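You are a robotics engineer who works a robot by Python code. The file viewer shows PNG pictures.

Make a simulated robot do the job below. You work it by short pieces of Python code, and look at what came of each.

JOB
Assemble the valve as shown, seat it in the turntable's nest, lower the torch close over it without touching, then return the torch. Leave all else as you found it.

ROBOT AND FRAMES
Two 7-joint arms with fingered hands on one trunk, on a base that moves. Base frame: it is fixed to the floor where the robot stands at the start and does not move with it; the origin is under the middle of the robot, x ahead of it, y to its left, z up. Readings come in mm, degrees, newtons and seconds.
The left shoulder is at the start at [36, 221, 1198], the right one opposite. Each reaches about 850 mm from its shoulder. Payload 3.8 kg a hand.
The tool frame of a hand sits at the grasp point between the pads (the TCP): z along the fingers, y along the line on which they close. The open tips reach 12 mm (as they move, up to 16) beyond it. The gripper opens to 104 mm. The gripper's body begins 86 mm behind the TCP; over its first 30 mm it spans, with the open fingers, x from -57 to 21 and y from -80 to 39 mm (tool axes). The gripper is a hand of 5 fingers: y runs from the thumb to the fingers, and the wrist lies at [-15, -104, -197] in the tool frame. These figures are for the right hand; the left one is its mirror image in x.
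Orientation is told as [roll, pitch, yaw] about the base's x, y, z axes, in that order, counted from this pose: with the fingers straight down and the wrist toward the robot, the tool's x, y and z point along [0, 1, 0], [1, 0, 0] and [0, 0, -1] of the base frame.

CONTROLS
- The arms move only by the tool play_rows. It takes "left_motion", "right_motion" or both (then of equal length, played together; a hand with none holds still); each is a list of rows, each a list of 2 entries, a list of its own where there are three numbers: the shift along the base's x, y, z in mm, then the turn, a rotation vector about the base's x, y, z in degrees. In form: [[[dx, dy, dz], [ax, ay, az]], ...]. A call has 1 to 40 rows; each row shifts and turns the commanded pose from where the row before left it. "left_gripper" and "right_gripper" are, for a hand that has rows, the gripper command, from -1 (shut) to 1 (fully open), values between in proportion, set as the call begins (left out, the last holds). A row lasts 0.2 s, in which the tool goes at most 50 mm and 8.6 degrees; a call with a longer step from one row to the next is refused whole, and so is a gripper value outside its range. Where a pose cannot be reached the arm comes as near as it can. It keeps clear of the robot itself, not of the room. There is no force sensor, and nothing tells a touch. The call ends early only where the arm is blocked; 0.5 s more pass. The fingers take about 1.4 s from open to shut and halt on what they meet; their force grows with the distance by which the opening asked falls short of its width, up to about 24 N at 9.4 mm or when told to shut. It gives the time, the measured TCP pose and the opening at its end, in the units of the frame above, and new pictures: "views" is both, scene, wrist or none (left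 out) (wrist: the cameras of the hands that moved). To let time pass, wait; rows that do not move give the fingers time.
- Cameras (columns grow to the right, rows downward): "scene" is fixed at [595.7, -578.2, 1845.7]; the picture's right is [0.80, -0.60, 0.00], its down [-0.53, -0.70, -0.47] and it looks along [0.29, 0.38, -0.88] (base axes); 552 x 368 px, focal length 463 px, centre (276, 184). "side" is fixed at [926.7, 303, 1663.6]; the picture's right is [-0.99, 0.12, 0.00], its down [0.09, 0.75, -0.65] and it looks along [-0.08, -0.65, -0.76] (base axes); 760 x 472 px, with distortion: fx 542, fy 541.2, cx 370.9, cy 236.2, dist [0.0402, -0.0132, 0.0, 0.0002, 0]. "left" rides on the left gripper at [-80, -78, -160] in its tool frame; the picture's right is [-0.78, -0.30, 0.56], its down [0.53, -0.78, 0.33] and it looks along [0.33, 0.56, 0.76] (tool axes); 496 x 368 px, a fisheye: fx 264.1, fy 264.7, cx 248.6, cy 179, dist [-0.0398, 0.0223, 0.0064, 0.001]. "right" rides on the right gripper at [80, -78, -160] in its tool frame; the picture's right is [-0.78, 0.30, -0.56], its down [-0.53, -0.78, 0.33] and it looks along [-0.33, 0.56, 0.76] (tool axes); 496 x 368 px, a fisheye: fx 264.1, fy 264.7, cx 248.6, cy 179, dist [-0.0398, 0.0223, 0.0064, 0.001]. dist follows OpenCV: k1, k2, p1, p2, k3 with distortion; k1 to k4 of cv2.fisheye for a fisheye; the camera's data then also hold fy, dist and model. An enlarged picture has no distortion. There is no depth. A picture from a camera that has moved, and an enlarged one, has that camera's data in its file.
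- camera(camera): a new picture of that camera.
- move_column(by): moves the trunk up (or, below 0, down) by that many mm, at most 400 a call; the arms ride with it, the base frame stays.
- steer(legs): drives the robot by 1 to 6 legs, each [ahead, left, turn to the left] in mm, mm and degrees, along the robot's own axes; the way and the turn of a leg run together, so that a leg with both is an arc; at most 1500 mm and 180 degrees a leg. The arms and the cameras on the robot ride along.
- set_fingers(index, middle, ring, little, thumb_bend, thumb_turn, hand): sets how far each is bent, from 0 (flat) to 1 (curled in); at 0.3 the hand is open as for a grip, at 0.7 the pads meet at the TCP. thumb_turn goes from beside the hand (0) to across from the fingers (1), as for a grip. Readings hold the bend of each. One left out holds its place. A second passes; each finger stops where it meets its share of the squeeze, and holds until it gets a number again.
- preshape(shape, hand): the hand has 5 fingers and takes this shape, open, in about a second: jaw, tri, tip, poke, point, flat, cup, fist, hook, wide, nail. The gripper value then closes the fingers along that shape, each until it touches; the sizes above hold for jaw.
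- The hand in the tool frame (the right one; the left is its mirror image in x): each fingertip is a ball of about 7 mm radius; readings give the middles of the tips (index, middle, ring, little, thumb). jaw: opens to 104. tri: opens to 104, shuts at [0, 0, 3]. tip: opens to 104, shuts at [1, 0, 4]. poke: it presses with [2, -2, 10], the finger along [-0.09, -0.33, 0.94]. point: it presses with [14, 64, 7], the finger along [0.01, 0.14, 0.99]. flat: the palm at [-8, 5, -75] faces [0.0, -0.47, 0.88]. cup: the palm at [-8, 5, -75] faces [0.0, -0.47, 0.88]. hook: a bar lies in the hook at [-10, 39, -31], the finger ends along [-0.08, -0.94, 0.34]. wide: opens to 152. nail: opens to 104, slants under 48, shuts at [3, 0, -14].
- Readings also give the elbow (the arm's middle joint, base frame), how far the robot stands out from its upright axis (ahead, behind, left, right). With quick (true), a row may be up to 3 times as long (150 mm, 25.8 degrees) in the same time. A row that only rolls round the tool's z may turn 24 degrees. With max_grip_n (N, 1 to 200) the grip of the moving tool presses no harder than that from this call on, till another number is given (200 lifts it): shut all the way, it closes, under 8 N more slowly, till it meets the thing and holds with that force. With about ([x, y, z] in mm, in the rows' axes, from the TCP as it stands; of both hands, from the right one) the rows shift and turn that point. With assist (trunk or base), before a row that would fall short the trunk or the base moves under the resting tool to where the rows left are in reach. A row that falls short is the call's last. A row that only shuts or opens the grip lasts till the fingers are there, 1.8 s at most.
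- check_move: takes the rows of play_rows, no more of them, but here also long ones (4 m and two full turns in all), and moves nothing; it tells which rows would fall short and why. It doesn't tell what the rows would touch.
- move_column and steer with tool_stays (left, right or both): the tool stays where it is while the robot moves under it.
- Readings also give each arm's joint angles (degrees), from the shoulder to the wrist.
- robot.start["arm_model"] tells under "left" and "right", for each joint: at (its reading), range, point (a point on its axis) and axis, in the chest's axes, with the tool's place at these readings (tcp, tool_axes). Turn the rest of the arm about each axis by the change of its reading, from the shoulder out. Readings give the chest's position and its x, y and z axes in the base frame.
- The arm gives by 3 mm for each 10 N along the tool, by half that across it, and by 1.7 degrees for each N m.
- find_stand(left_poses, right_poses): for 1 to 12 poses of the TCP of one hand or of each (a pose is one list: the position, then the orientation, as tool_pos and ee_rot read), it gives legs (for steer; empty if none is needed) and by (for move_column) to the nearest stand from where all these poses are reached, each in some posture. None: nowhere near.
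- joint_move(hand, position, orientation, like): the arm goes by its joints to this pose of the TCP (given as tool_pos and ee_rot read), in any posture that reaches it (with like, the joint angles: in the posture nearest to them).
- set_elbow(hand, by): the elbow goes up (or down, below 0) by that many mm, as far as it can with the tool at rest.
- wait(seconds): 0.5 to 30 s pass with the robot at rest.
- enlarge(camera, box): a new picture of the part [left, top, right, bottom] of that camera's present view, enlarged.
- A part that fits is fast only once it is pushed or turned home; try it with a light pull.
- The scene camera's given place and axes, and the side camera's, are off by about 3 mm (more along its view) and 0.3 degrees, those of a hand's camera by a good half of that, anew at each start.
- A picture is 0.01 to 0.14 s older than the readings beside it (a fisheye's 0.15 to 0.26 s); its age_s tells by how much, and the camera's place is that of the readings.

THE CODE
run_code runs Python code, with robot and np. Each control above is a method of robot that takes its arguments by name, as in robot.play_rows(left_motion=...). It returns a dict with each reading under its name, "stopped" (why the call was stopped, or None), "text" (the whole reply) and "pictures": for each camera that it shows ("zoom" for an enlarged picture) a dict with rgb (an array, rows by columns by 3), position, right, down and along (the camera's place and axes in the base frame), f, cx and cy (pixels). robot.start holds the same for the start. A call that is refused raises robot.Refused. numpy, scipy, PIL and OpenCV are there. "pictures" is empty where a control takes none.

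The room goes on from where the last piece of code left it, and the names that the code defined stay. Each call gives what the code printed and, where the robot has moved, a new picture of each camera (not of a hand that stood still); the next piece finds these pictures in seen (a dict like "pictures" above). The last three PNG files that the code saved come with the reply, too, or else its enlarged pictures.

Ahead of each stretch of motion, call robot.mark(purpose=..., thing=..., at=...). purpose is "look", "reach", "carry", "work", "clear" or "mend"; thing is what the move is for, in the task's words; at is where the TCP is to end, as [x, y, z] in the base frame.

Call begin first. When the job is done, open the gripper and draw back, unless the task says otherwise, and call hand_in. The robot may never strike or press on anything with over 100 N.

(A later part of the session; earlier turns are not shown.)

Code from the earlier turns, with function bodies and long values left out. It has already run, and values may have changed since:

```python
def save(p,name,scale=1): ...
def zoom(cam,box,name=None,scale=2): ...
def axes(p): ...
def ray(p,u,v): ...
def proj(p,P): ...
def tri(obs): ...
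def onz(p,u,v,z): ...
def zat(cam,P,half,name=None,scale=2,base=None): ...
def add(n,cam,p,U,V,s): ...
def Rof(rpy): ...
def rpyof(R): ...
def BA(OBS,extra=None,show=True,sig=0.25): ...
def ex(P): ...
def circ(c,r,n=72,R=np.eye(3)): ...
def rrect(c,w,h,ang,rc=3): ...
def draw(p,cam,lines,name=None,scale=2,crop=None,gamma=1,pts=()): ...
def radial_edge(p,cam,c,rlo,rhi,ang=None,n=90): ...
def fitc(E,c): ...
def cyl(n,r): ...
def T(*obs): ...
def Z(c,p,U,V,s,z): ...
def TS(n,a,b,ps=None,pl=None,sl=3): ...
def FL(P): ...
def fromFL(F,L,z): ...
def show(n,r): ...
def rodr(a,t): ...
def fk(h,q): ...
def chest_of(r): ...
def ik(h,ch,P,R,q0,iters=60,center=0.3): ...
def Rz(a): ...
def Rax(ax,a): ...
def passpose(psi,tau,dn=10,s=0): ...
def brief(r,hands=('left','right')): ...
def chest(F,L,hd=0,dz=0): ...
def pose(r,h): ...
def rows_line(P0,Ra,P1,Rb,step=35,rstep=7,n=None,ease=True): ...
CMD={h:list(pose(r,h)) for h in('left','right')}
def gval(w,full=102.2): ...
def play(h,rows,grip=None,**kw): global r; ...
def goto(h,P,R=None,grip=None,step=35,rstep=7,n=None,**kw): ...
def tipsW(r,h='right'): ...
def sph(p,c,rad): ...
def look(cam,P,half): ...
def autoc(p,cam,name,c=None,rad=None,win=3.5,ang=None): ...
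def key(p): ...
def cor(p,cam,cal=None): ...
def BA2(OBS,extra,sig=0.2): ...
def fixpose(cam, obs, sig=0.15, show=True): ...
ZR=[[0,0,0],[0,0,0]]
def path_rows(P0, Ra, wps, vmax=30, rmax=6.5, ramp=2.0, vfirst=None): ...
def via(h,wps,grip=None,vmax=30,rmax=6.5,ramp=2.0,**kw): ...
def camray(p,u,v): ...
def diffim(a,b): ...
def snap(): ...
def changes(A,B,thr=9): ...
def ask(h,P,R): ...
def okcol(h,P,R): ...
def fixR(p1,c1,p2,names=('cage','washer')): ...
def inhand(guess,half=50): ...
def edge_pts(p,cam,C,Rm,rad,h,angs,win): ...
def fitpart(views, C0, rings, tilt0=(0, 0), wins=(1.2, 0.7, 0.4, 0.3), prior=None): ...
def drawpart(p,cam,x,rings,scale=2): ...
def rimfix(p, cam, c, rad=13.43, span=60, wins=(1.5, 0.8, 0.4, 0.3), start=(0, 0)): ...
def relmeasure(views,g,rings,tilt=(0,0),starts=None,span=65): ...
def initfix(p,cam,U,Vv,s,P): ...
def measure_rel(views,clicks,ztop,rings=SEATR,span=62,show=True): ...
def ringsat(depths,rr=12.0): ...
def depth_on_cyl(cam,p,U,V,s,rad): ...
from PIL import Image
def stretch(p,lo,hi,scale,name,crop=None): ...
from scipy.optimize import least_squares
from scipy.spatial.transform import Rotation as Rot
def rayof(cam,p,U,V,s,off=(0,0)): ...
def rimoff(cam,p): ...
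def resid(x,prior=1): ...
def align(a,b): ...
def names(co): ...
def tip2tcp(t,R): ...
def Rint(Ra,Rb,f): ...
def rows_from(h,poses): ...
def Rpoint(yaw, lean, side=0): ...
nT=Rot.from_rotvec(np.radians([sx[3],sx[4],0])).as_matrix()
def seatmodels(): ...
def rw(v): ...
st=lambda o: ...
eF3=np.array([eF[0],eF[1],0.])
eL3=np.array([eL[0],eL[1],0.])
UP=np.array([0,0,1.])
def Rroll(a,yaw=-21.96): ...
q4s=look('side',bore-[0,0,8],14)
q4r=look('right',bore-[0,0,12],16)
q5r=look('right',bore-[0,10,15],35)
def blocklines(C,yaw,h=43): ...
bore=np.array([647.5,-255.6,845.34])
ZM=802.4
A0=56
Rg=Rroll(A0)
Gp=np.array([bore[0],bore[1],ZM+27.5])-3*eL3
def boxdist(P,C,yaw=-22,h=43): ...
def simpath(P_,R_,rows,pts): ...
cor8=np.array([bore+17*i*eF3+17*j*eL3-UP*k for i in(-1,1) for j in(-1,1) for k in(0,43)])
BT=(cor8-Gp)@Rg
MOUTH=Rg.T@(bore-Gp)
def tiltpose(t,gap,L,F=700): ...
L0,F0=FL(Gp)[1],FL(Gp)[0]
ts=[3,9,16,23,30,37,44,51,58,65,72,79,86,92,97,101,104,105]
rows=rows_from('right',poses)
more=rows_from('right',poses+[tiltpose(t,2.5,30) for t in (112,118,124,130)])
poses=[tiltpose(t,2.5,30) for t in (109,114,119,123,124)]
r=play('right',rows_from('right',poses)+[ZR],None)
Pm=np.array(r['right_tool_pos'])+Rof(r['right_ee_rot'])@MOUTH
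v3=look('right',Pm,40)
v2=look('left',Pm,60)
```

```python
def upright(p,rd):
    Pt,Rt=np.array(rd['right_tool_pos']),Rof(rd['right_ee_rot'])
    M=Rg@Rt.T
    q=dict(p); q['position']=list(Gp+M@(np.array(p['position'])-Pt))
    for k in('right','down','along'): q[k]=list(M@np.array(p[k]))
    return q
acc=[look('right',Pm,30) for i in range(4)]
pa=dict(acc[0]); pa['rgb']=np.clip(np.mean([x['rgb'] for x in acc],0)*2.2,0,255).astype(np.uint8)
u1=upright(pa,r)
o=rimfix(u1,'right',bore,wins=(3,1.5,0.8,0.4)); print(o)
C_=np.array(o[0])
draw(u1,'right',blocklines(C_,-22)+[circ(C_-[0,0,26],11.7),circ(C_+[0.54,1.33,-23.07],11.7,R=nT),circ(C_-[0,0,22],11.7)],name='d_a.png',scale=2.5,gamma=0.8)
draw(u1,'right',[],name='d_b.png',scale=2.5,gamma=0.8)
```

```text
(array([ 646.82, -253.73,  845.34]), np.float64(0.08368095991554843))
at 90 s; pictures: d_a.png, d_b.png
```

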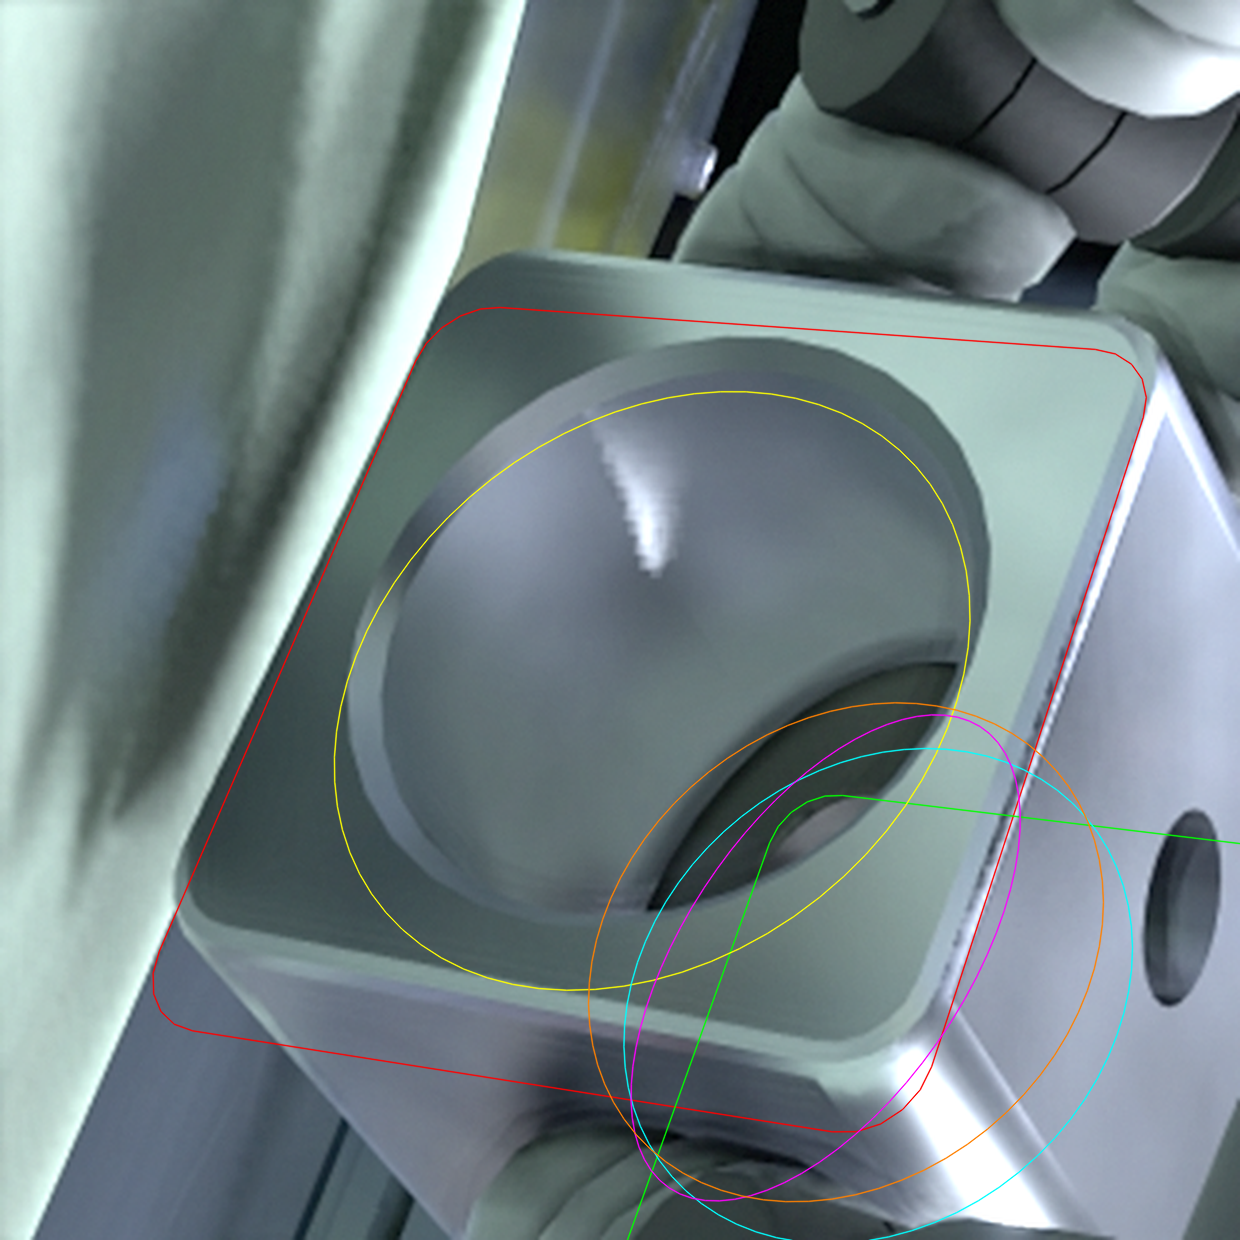

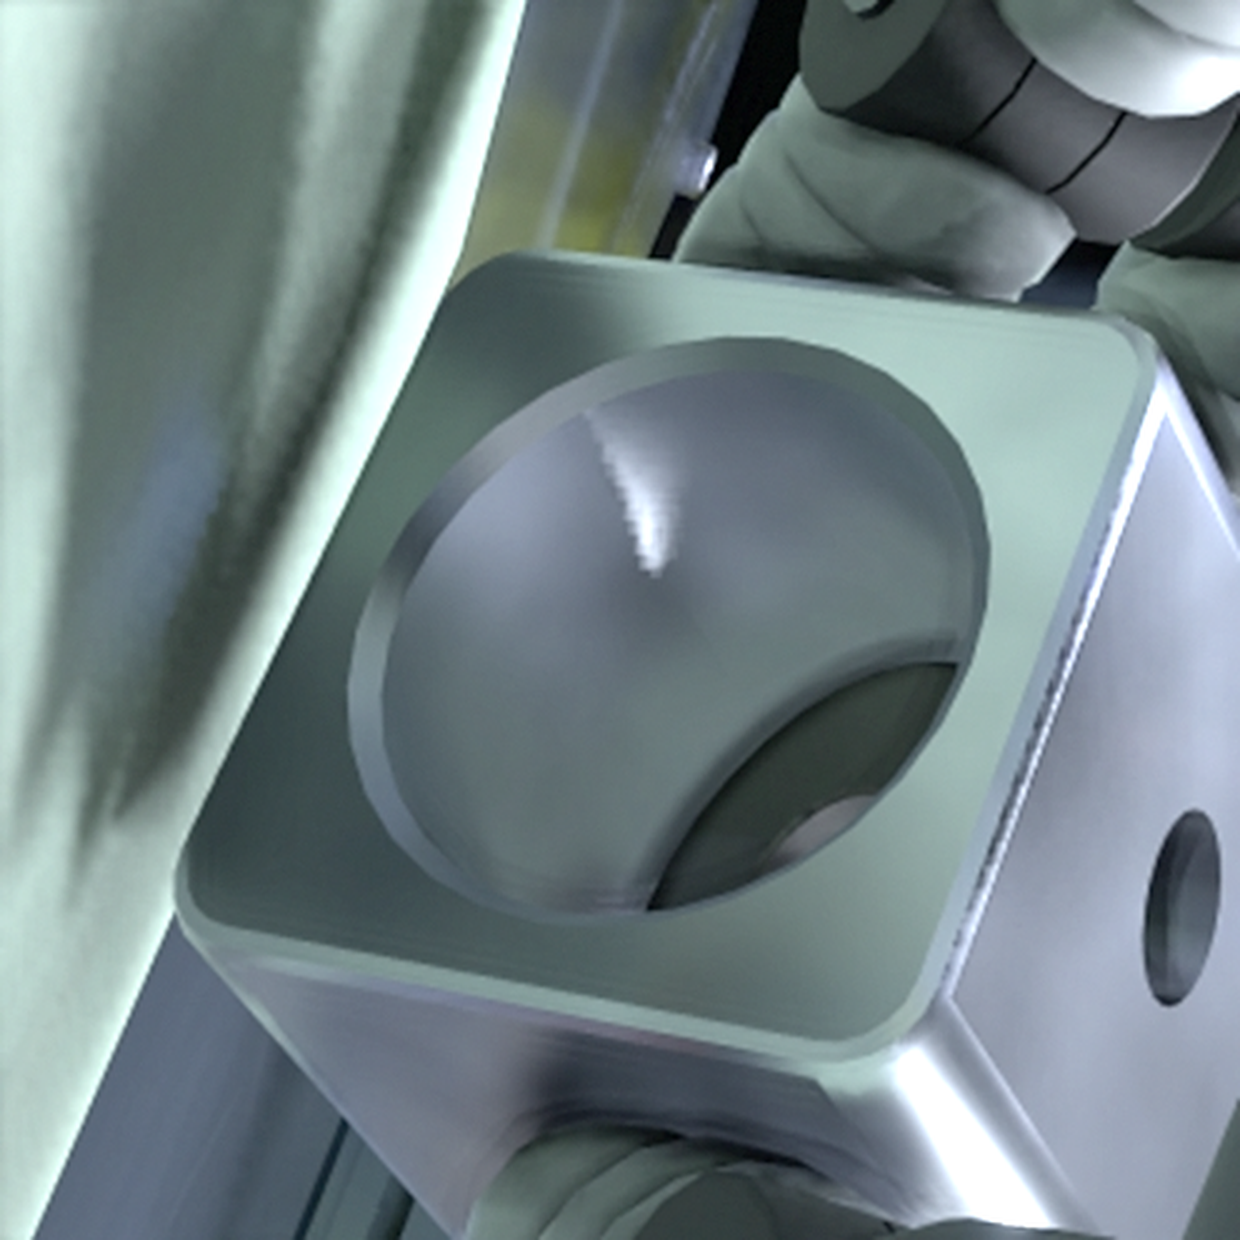

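```python
def camrays(p,cam,pts,s):
    pc=cor(p,cam); o=np.array(pc['position'],float); out=[]
    for U,V in pts:
        u=(U+0.5)/s-0.5; v=(V+0.5)/s-0.5
        d=np.array(pc['along'])+(u-pc['cx'])/pc['f']*np.array(pc['right'])+(v-pc['cy'])/pc['f']*np.array(pc['down'])
        out.append(d/np.linalg.norm(d))
    return o,np.array(out)
rimp=[(348,700),(365,618),(430,495),(520,408),(620,356),(750,337),(860,362),(945,430),(988,540),(975,635),(940,730),(870,820),(780,878),(690,912),(590,927),(480,905),(400,842),(360,770)]
inp=[(383,700),(405,600),(470,500),(585,411),(750,368)]
edges=[([(445,293),(190,838)],1,+16.5,-0.2),([(550,251),(1100,312)],0,+16.5,-0.2),([(235,955),(830,1062)],0,-17,-0.8),([(1150,385),(940,1000)],1,-17,-0.8)]
def blockfit(p,s,rimp,inp,edges,port=None):
    def f(x,ret=False):
        Rb=Rot.from_rotvec(np.radians(x[3:6])).as_matrix()@Rz(-22); C=bore+x[:3]; out=[]
        def hit(pts,z,ax=2):
            o,D=camrays(p,'right',pts,s); o=Rb.T@(o-C); D=D@Rb
            return o+D*((z-o[ax])/D[:,ax])[:,None]
        if ret: return C,Rb,hit
        out+=list(np.hypot(*hit(rimp,0)[:,:2].T)-13.43)
        if inp: out+=list(np.hypot(*hit(inp,-1)[:,:2].T)-12.45)
        for pts,ax,val,z in edges: out+=list(0.5*(hit(pts,z)[:,ax]-val))
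        if port: out.append(0.5*hit([port],-17,1)[0,0])
        out+=list(0.02*x[:3])
        return out
    s_=least_squares(f,np.zeros(6)); print('block',np.round(s_.x,2),np.round(np.sqrt(np.mean(s_.fun**2)),3))
    return f(s_.x,True)
Cb,Rb,hit=blockfit(u1,2.5,rimp,inp,edges,(1182,908))
print('port',hit([(1182,908),(1198,811),(1167,1004),(1146,930),(1219,880)],-17,1).round(1))
def seatfit(p,s,Cb,Rb,outer,hole,x0=(0,0,22,0,0)):
    def f(x):
        n=Rot.from_rotvec(np.radians([x[3],x[4],0])).apply([0,0,1]); C=np.array([x[0],x[1],-x[2]]); out=[]
        for pts,rad in((outer,11.7),(hole,5.15)):
            o,D=camrays(p,'right',pts,s); o=Rb.T@(o-Cb); D=D@Rb
            W=o+D*(((C-o)@n)/(D@n))[:,None]; out+=list((np.linalg.norm(W-C,axis=1)-rad)/0.15)
        out+=list((C-4*n)[:2]/0.3); return out
    s_=least_squares(f,x0); n=Rot.from_rotvec(np.radians([s_.x[3],s_.x[4],0])).apply([0,0,1])
    print('seat',np.round(s_.x,2),'tilt',np.degrees(np.arccos(n[2])).round(1),'high az(block)',np.degrees(np.arctan2(-n[1],-n[0])).round(),np.round(np.sqrt(np.mean(s_.fun**2))*0.15,3))
seatfit(u1,2.5,Cb,Rb,[(650,907),(680,845),(730,780),(790,722),(860,678),(920,663),(958,664)],[(772,862),(805,822),(840,800),(875,795)])
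```

```text
block [ 2.17  1.24 -0.34  1.84 -1.17 -1.33] 0.113
port [[ -0.1 -17.  -18.6]
 [  3.6 -17.  -17.1]
 [ -3.7 -17.  -20.2]
 [ -2.6 -17.  -15.8]
 [  2.7 -17.  -21.5]]
seat [  0.16   1.34  24.21 -22.75   0.13] tilt 22.8 high az(block) -90.0 0.089
at 90 s; pictures: none, as the robot has not moved
```

```python
stretch(q5r,5,120,5,'d_a.png',crop=(160,160,400,400))
stretch(q4r,5,130,2.5,'d_b.png')
stretch(v3 if False else seen['scene'],0,255,1,'d_c.png')
stretch(q4s,10,150,2,'d_c.png')
```

```text
at 90 s; pictures: d_a.png, d_b.png, d_c.png
```

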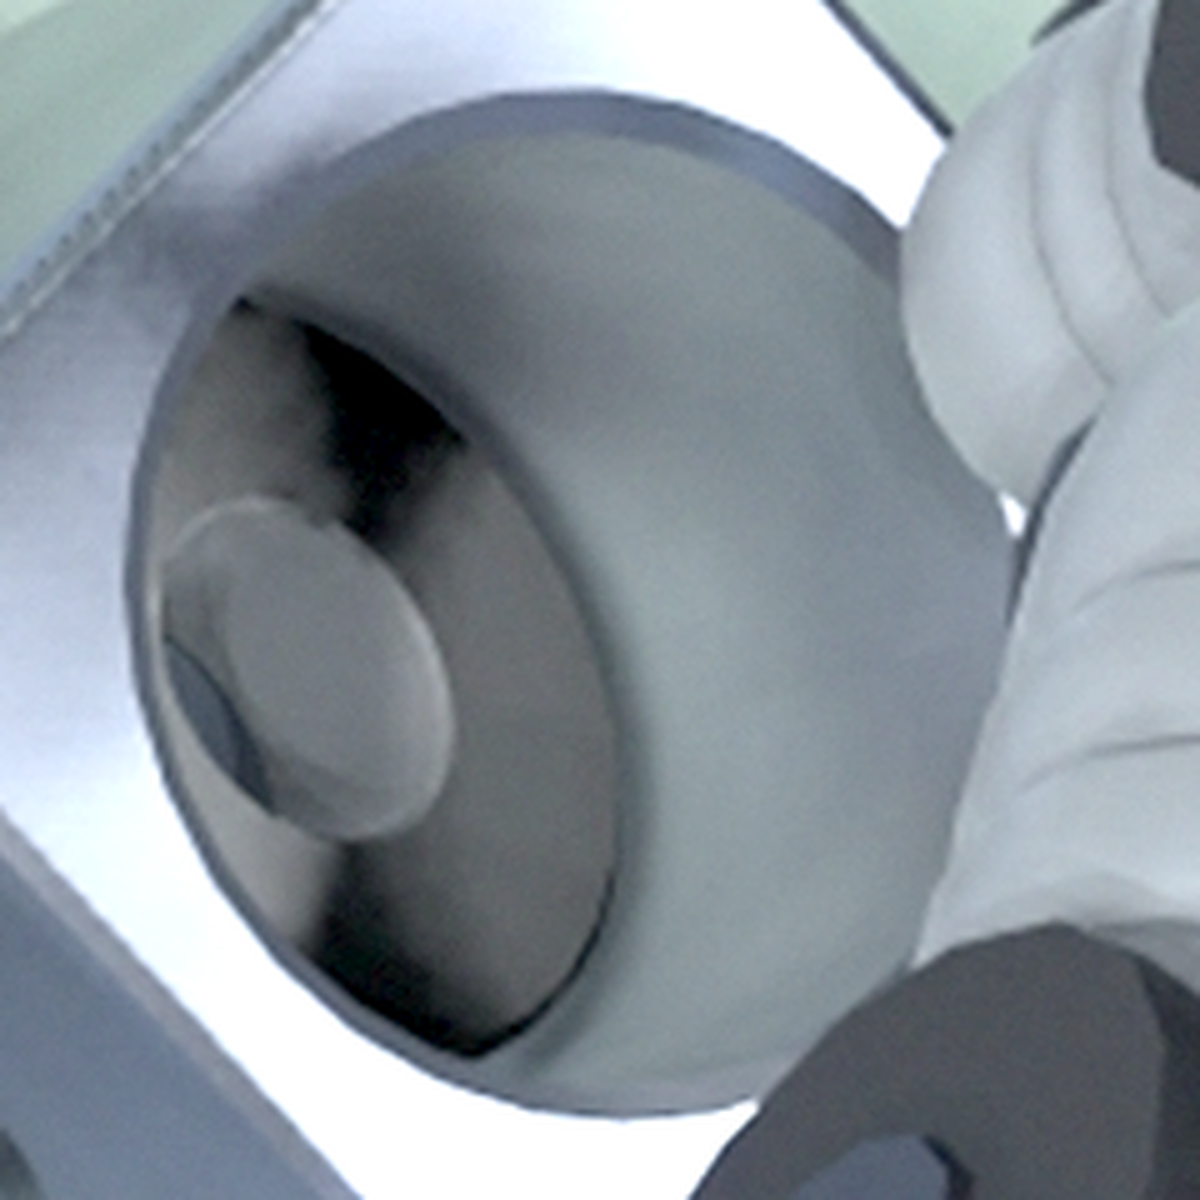

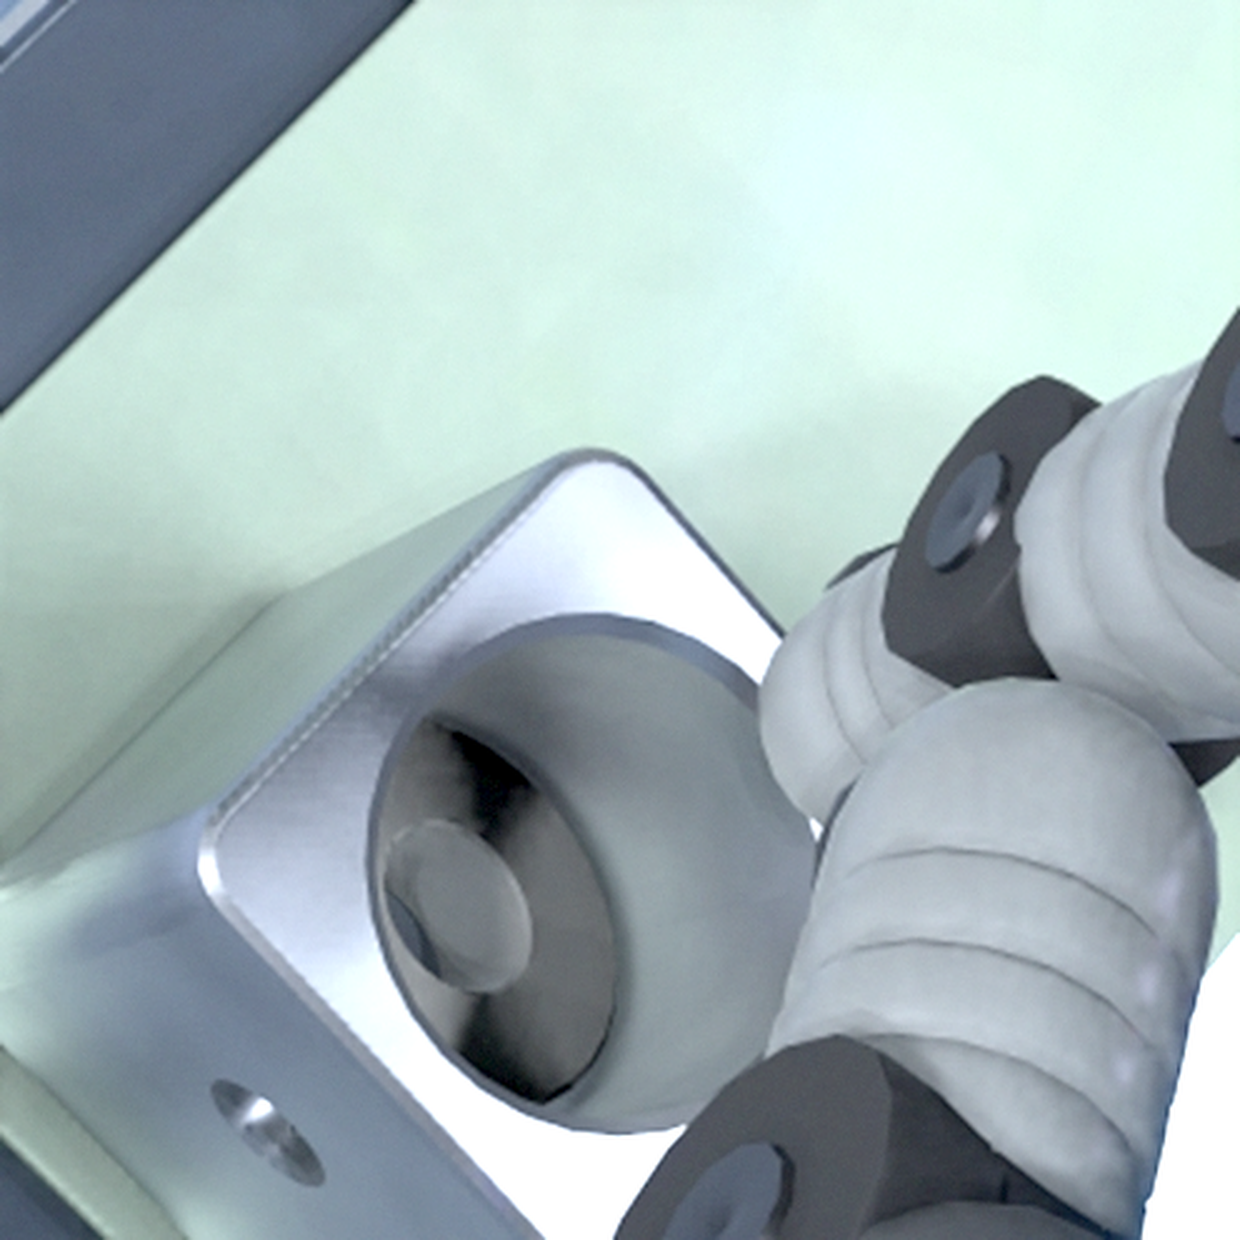

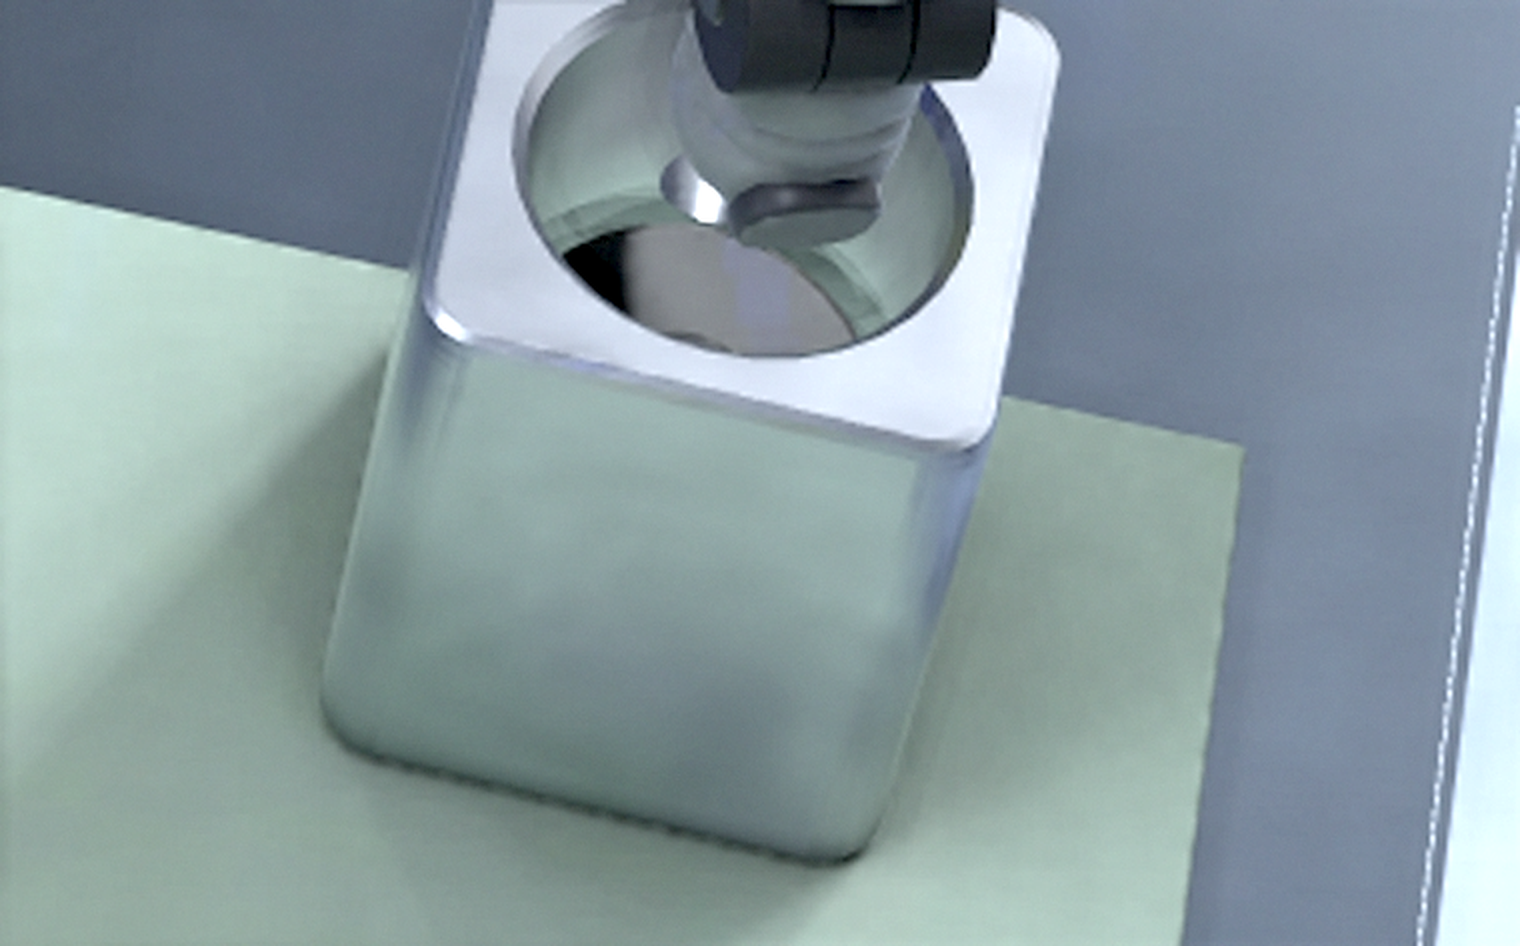

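```python
sh=lambda L:[(u+800,v+800) for u,v in L]
rim5=sh([(128,590),(150,420),(200,300),(290,190),(420,115),(570,90),(720,122),(850,192),(745,1105),(620,1118),(470,1082),(330,1000),(215,880),(150,730)])
in5=sh([(570,130),(720,165),(860,245),(420,160)])
out5=sh([(243,300),(320,322),(400,370),(470,440),(545,540),(595,650),(618,760),(612,880),(590,955),(545,1020),(480,1057)])
hole5=sh([(160,570),(200,522),(265,497),(340,522),(405,590),(445,670),(455,730),(435,800),(390,835),(345,843)])
hole5n=sh([(290,822),(230,770),(175,685)])
bot5=sh([(168,638),(215,680),(250,740),(272,805)])
rimS=[(513,145),(530,75),(580,22),(560,268),(640,326),(780,357),(880,335),(950,270),(973,195),(955,115)]
outS=[(566,252),(610,234),(660,224),(710,225),(800,270),(835,305),(857,340)]
holeS=[(668,334),(700,336),(730,352)]
def allfit():
    def f(x):
        n=Rot.from_rotvec(np.radians([x[3],x[4],0])).apply([0,0,1]); C=np.array([x[0],x[1],-x[2]]); out=[]
        def on(p,cam,s,off,pts,C,n,rad):
            o,D=camrays(p,cam,pts,s); o=o-bore-np.array([off[0],off[1],0]); W=o+D*(((C-o)@n)/(D@n))[:,None]
            return list(np.linalg.norm(W-C,axis=1)-rad)
        oR,oS=x[5:7],x[7:9]; ro,rh,th,rr_,ri=x[9:14]; O=np.zeros(3)
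        out+=on(q5r,'right',5,oR,rim5,O,UP,rr_)+on(q5r,'right',5,oR,in5,O-[0,0,rr_-ri],UP,ri)+on(q4s,'side',2,oS,rimS,O,UP,rr_)
        out+=on(q5r,'right',5,oR,out5,C-0.2*n,n,ro)+on(q5r,'right',5,oR,hole5,C,n,rh+0.3)+on(q5r,'right',5,oR,hole5n,C,n,rh+0.2)+on(q5r,'right',5,oR,bot5,C-(th-0.3)*n,n,rh)
        out+=on(q4s,'side',2,oS,outS,C-0.2*n,n,ro)+on(q4s,'side',2,oS,holeS,C,n,rh+0.1)
        return out
    s_=least_squares(f,[0,0,23,-20,10,0,0,0,0,11.8,5,8,13.4,12.5]); x=s_.x
    n=Rot.from_rotvec(np.radians([x[3],x[4],0])).apply([0,0,1]); C=np.array([x[0],x[1],-x[2]])
    cov=np.linalg.inv(s_.jac.T@s_.jac)*np.mean(s_.fun**2)
    print(np.round(x,2),np.round(np.sqrt(np.diag(cov)),2),np.sqrt(np.mean(s_.fun**2)))
    th=np.arccos(n[2]); print('tilt',np.degrees(th),'az',np.degrees(np.arctan2(-n[1],-n[0])),'mid',C-4*n,'C depth',x[2]+8*np.cos(th)-12*np.sin(th),'A depth',x[2]+8*np.cos(th)+12*np.sin(th))
allfit()
```

```text
[  0.72   1.48  22.95 -22.3   10.83   0.45   0.28  -0.1   -0.17  11.79   4.99   8.12  13.39  12.49] [0.04 0.04 0.09 0.31 0.31 0.04 0.03 0.04 0.05 0.04 0.03 0.07 0.02 0.04] 0.0915418598337562
tilt 24.78829784502242 az -115.91598267192266 mid [ -0.02  -0.03 -26.59] C depth 25.185314811604705 A depth 35.247714848339506
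at 90 s; pictures: none, as the robot has not moved
```

```python
box=[int(v) for v in (205,195,275,250)]
def avg(cam,box,n=3):
    acc=[robot.enlarge(camera=cam,box=box)['pictures']['zoom'] for i in range(n)]
    p=dict(acc[0]); p['rgb']=np.mean([x['rgb'] for x in acc],0); return p
w0=avg('right',box)
r=robot.wait(seconds=10)
w1=avg('right',box)
st=lambda o:(np.clip(o/90,0,1)**0.7*255).astype(np.uint8)
mix=np.stack([st(w0['rgb'])[...,1],st(w1['rgb'])[...,1],st(w1['rgb'])[...,1]],-1)
Image.fromarray(mix).resize((mix.shape[1]*2,mix.shape[0]*2),Image.LANCZOS).save('d_a.png')
print(r['clock'],r['right_tool_pos'],r['right_fingertips'])
```

```text
100.3 [660.2, -234.9, 830.7] [[8.6, 21.6, 3.6], [-9.9, 20.3, 4.4], [-24.8, -3.6, -66.1], [-36.3, -6.1, -70.3], [0.4, -21.7, 3.1]]
at 100 s; pictures: scene, side, d_a.png
```

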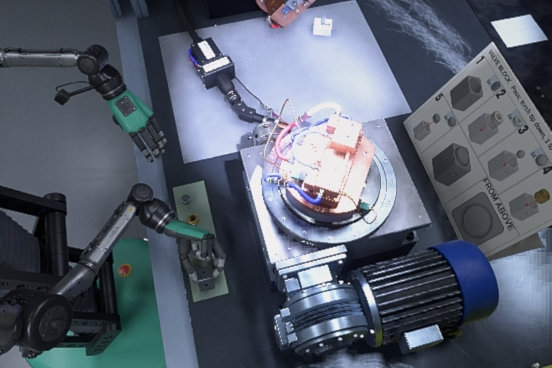

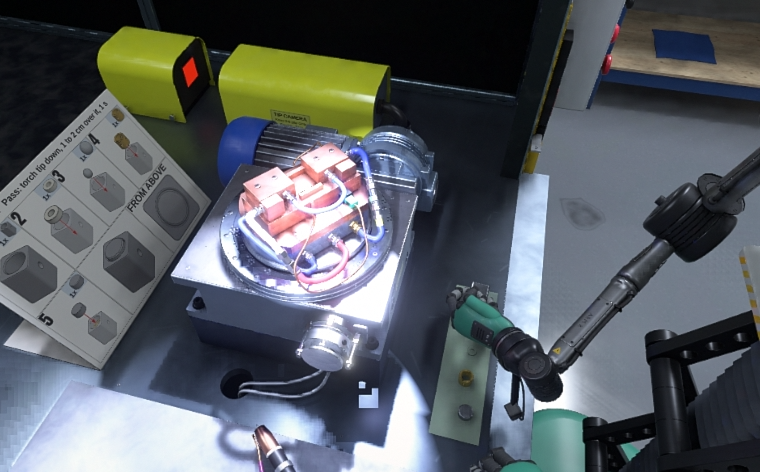

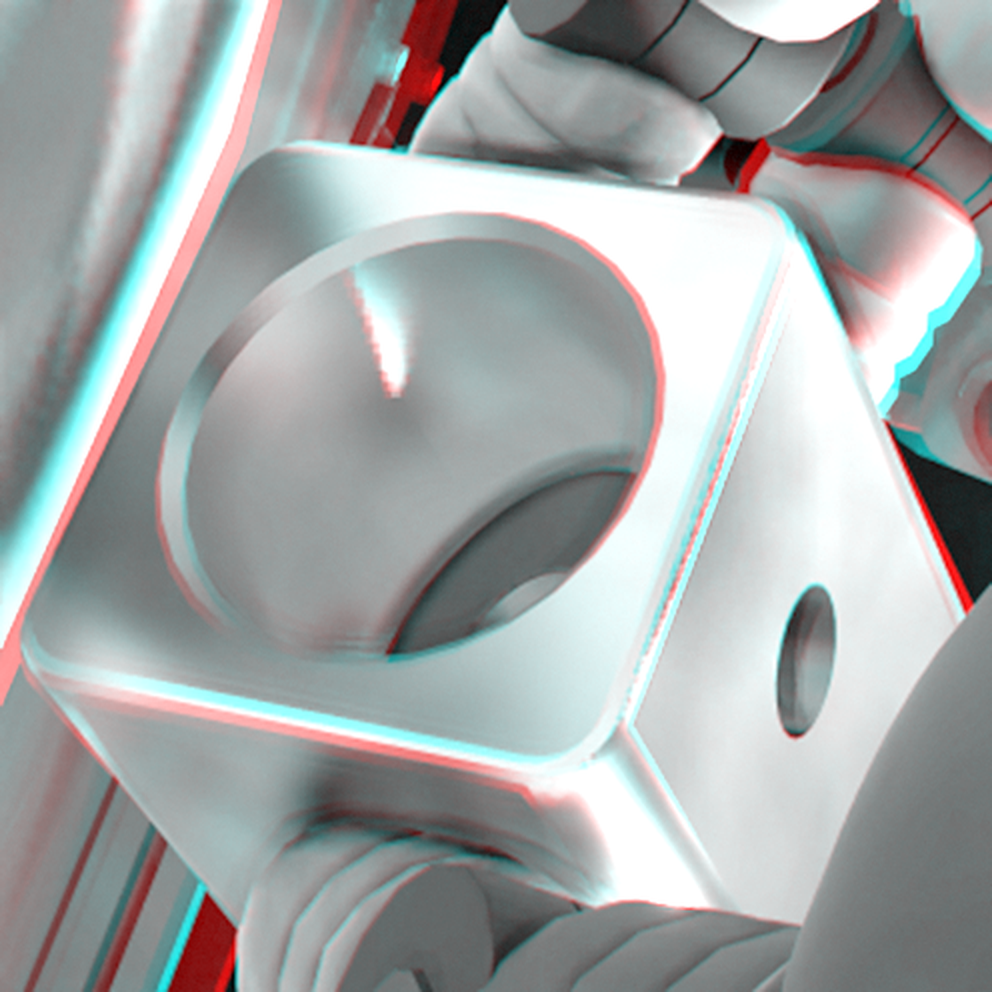

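```python
poses=[tiltpose(t,g,30) for t,g in ((121,3.5),(114,5),(106,5),(99,4.5),(94,3.5),(92,2))]
robot.mark(purpose='mend',thing='valve block',at=[float(v) for v in poses[-1][0]])
r=play('right',rows_from('right',poses),None)
r=play('right',[ZR],gval(50))
Pc_=CMD['right'][0].copy(); print(np.round(FL(Pc_),1))
v3=look('right',Pc_,45); v2=look('left',Pc_,45); v1=look('scene',Pc_,45)
```

```text
t 101.9 stop None | cmd [ 660.43 -233.95  824.93] [-36.     0.   -21.96] | read [ 659.7 -234.3  825.9] [-36.4, -0.2, -21.9] gap 24.7
 tips [[9.1, 20.7, 4.2], [-9.2, 20.9, 3.6], [-24.8, -3.6, -66.1], [-36.3, -6.1, -70.3], [-0.9, -20.7, 3.4]] q [7.8, 17.0, -50.7, 95.3, -33.9, -86.6, 41.0]
t 103.5 stop None | cmd [ 660.43 -233.95  824.93] [-36.     0.   -21.96] | read [ 659.7 -234.2  825.5] [-36.1, 0.3, -21.9] gap 51.0
 tips [[8.9, 31.8, 3.9], [-8.9, 33.1, 3.7], [-25.0, -7.9, -55.7], [-36.0, -8.1, -61.9], [0.0, -33.2, 3.5]] q [7.9, 16.9, -50.5, 95.2, -33.3, -86.6, 40.6]
[700.   30.  824.9]
at 104 s; pictures: scene, right, side, 487_zoom.png, 489_zoom.png, 490_zoom.png
```

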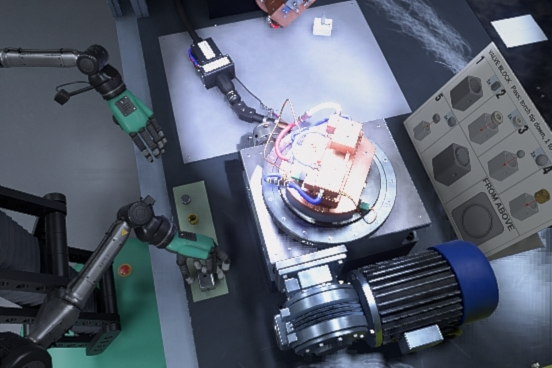

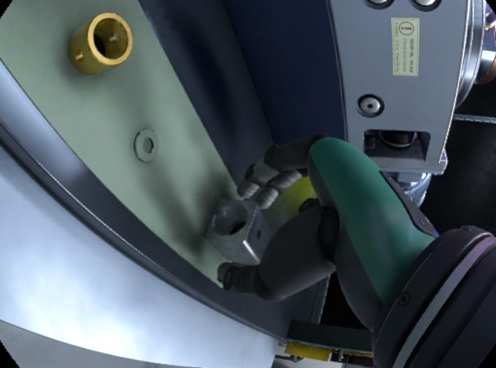

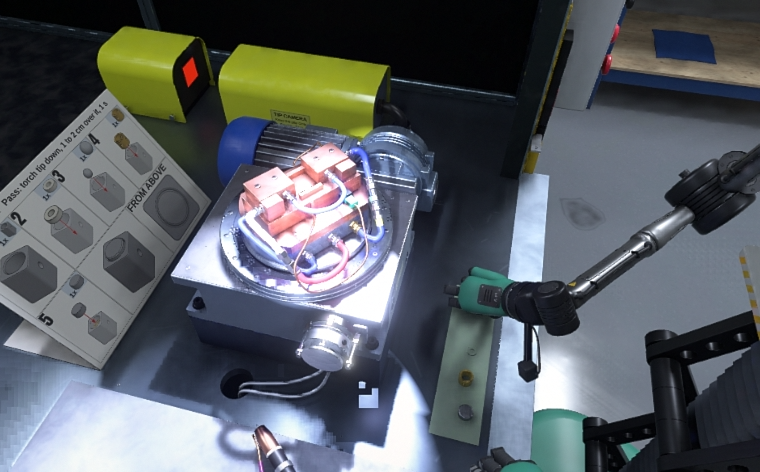

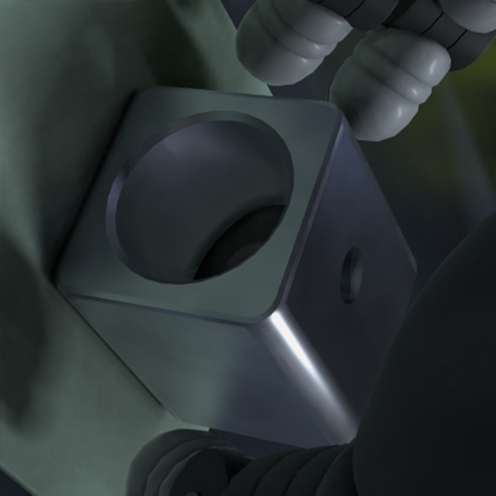

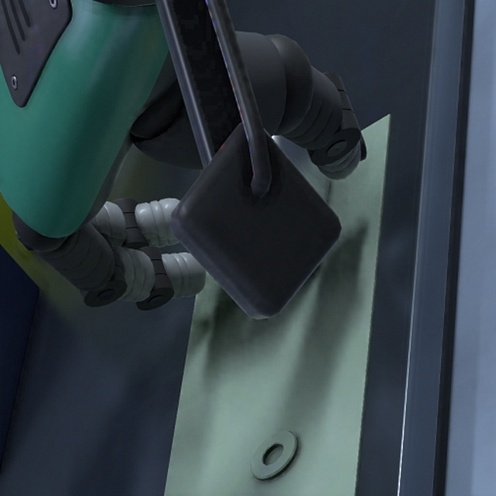

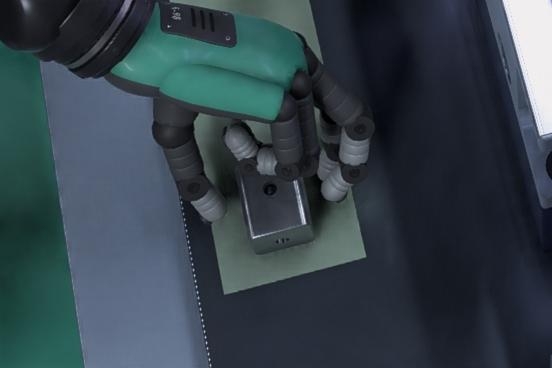

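```python
pA=np.array(Z('scene',v1,252,240,1,ZM+33.5)); pB=np.array(Z('scene',v1,308,229,1,ZM+33.5)); pP=np.array(Z('scene',v1,270,189,1,ZM+34))
print(FL(pA),FL(pB),FL(pP))
Fb,Lp=FL(pP)[0],FL(pP)[1]; Lm=Lp+18.6   # mouth
A1=45; Rg2=Rroll(A1); G2=np.array(fromFL(Fb,Lm-24.5,ZM+22.5)); print(np.round(FL(G2),1))
c0,Rc=CMD['right']
n=12; poses=[]
for i in range(1,n+1):
    f=i/n; f=0.8*f+0.2*(0.5-0.5*np.cos(np.pi*f))
    poses.append((c0+(G2-c0)*f+UP*6*np.sin(np.pi*f),Rroll(-36+(A1+36)*f)))
robot.mark(purpose='mend',thing='valve block',at=[float(v) for v in G2])
r=play('right',rows_from('right',poses),None)
r=play('right',[ZR],-1,max_grip_n=22)
print(np.round(tipsW(r)-[0,0,ZM],1))
v3=look('right',G2,45); v2=look('left',G2,35); v1=look('side',G2,35)
```

```text
[684.3    0.41 835.9 ] [714.59  -1.52 835.9 ] [699.03  25.43 836.4 ]
[699.   19.5 824.9]
t 106.8 stop None | cmd [ 655.61 -243.3   824.9 ] [ 45.     0.   -21.96] | read [ 655.9 -245.4  825.8] [44.9, -0.1, -21.6] gap 51.1
 tips [[8.9, 31.8, 3.9], [-8.9, 33.1, 3.7], [-24.7, -7.1, -55.5], [-36.0, -8.1, -61.9], [0.3, -33.2, 2.4]] q [6.9, 55.7, -50.7, 95.0, 101.9, -6.6, -1.8]
t 108.5 stop None | cmd [ 655.61 -243.3   824.9 ] [ 45.     0.   -21.96] | read [ 656.2 -245.   825.8] [45.0, 0.0, -21.7] gap 25.9
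 tips [[8.0, 19.6, 3.7], [-8.2, 19.8, 4.7], [-25.1, -6.7, -60.1], [-36.3, -7.4, -65.8], [0.2, -23.8, 2.8]] q [6.9, 55.6, -50.6, 95.0, 101.7, -6.6, -1.6]
[[ 677.5 -244.6   26.4]
 [ 673.7 -254.6   14.3]
 [ 627.7 -298.5   48.1]
 [ 622.6 -309.3   44.3]
 [ 634.9 -234.2   21.6]]
at 108 s; pictures: scene, right, side, 495_zoom.png, 497_zoom.png, 498_zoom.png
```

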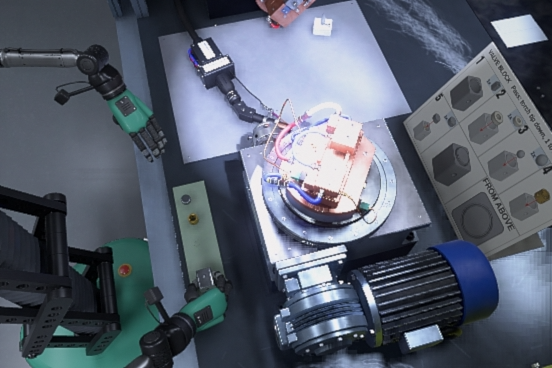

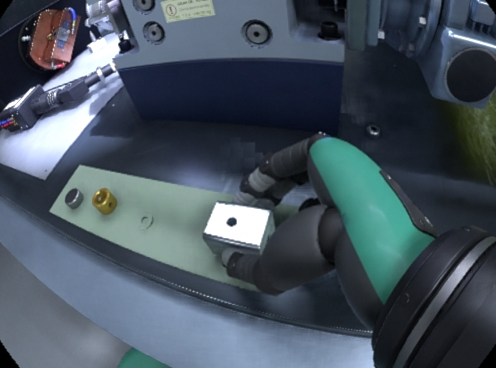

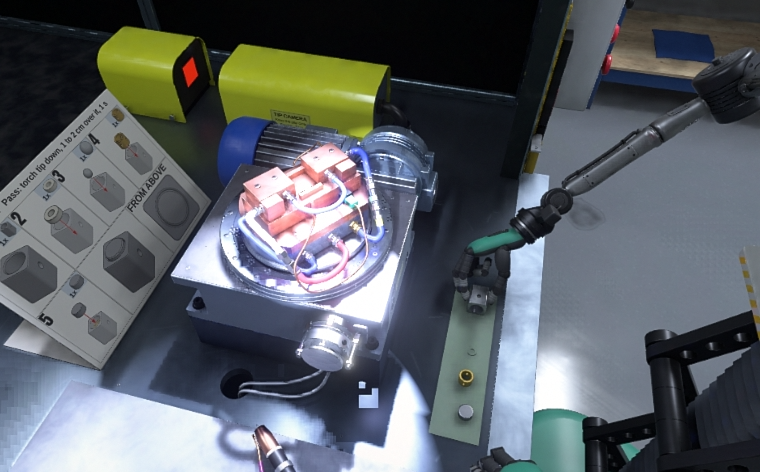

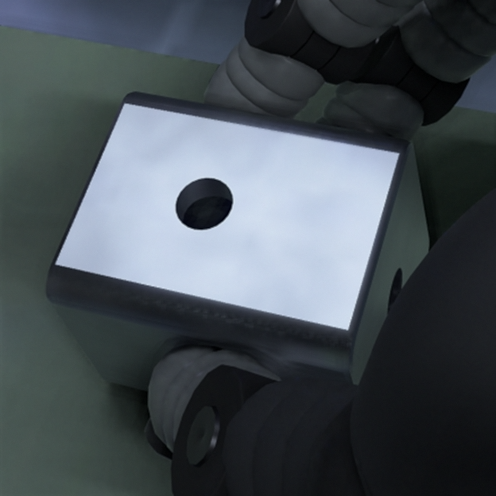

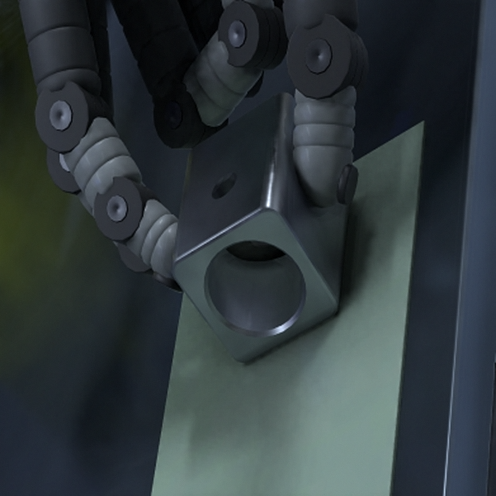

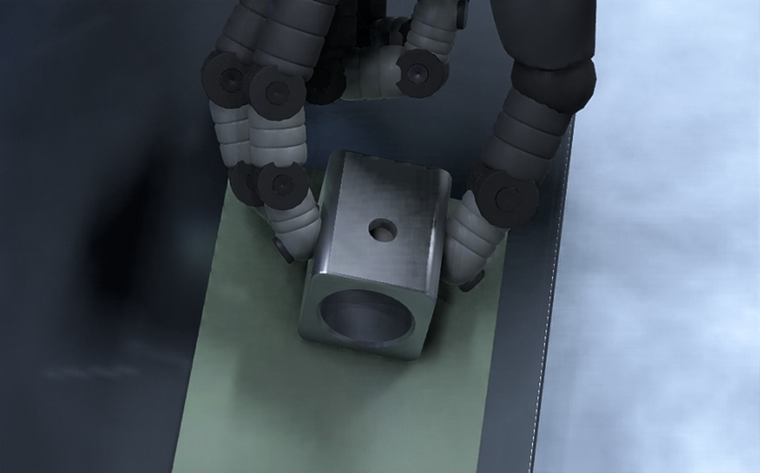

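```python
Pt=np.array(r['right_tool_pos']); offs=CMD['right'][0]-Pt; print(offs)
cor8=np.array([fromFL(Fb+17*i,Lm-k,ZM+j) for i in(-1,1) for j in(0,34) for k in(0,43)])
BT2=(cor8-Pt)@Rg2
def tiltpose2(t,gap,L,F=699):
    R_=Rroll(A1-t); low=(BT2@R_.T)[:,2].min()
    return np.array(fromFL(F,L,ZM+gap-low)),R_
poses=[(G2+[0,0,3],Rg2)]
for t in (4,11,18,25,32,39,46,53,60,67,74,81,86,89,90):
    poses.append(tiltpose2(t,np.interp(t,[0,80,90],[3.5,3,2]),19.5+(36-19.5)*t/90))
poses.append(tiltpose2(90,0,36))
robot.mark(purpose='mend',thing='white seat',at=[float(v) for v in poses[-1][0]])
r=play('right',rows_from('right',poses),None)
Pc_=CMD['right'][0].copy(); print(np.round(FL(Pc_),1))
v3=look('right',Pc_,45); v2=look('left',Pc_,45); v1=look('scene',Pc_,30)
```

```text
[-0.59  1.7  -0.9 ]
t 112.5 stop None | cmd [ 661.75 -228.01  828.26] [-45.     0.   -21.96] | read [ 661.7 -228.3  827.2] [-45.3, 0.1, -22.0] gap 25.3
 tips [[8.2, 20.3, 3.7], [-8.4, 19.7, 3.9], [-24.3, -4.5, -66.0], [-37.5, -6.2, -70.3], [0.4, -22.5, 3.4]] q [10.6, 12.5, -54.5, 88.4, -39.9, -91.9, 39.1]
[699.   36.  828.3]
at 113 s; pictures: scene, right, side, 502_zoom.png, 504_zoom.png, 505_zoom.png
```

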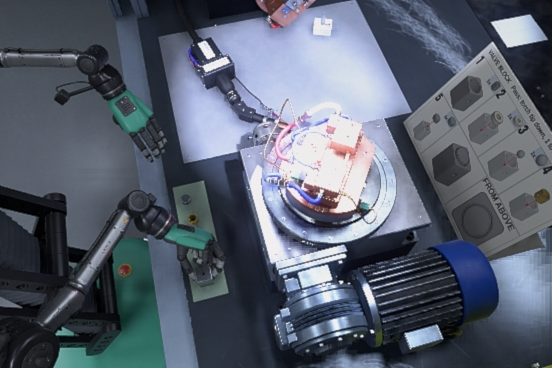

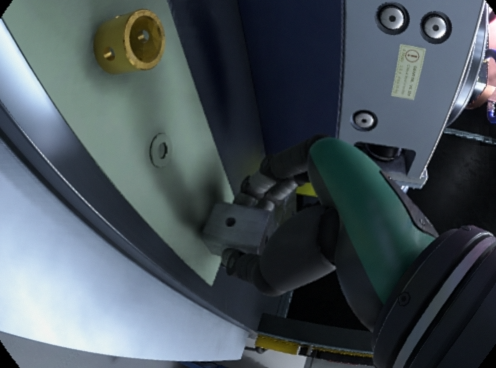

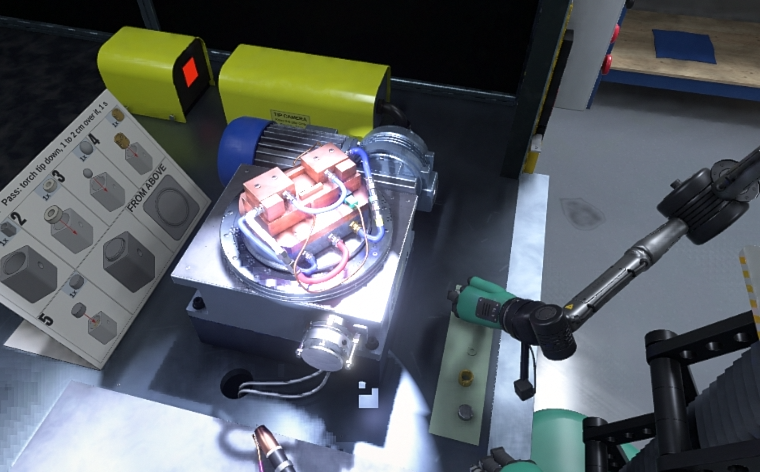

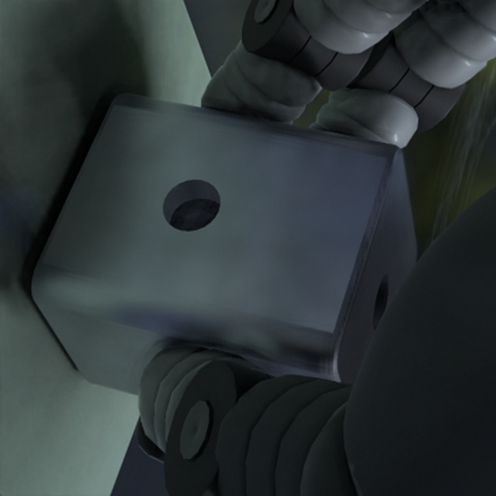

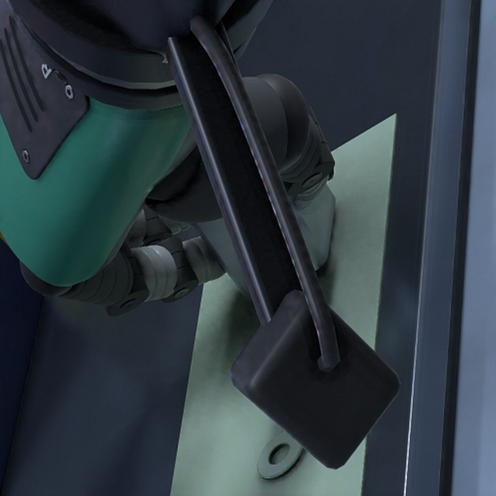

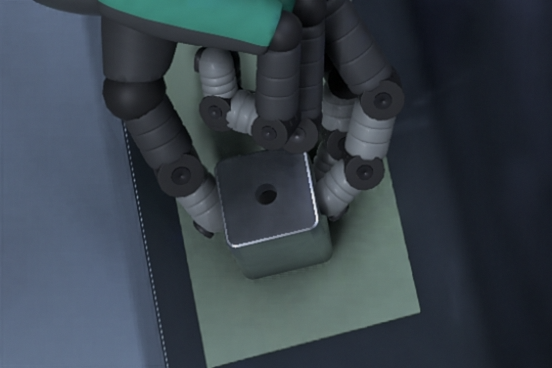

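```python
w0=avg('right',[219,210,243,234],5)
stretch(w0,0,60,2,'d_a.png')
pin=np.array(Z('scene',v1,265,194,1,ZM+43)); print(FL(pin))
acc=[look('scene',pin,8) for i in range(5)]
pa=dict(acc[0]); pa['rgb']=np.mean([x['rgb'] for x in acc],0); stretch(pa,0,70,2,'d_b.png')
```

```text
[696.9   29.27 845.4 ]
at 113 s; pictures: d_a.png, d_b.png
```

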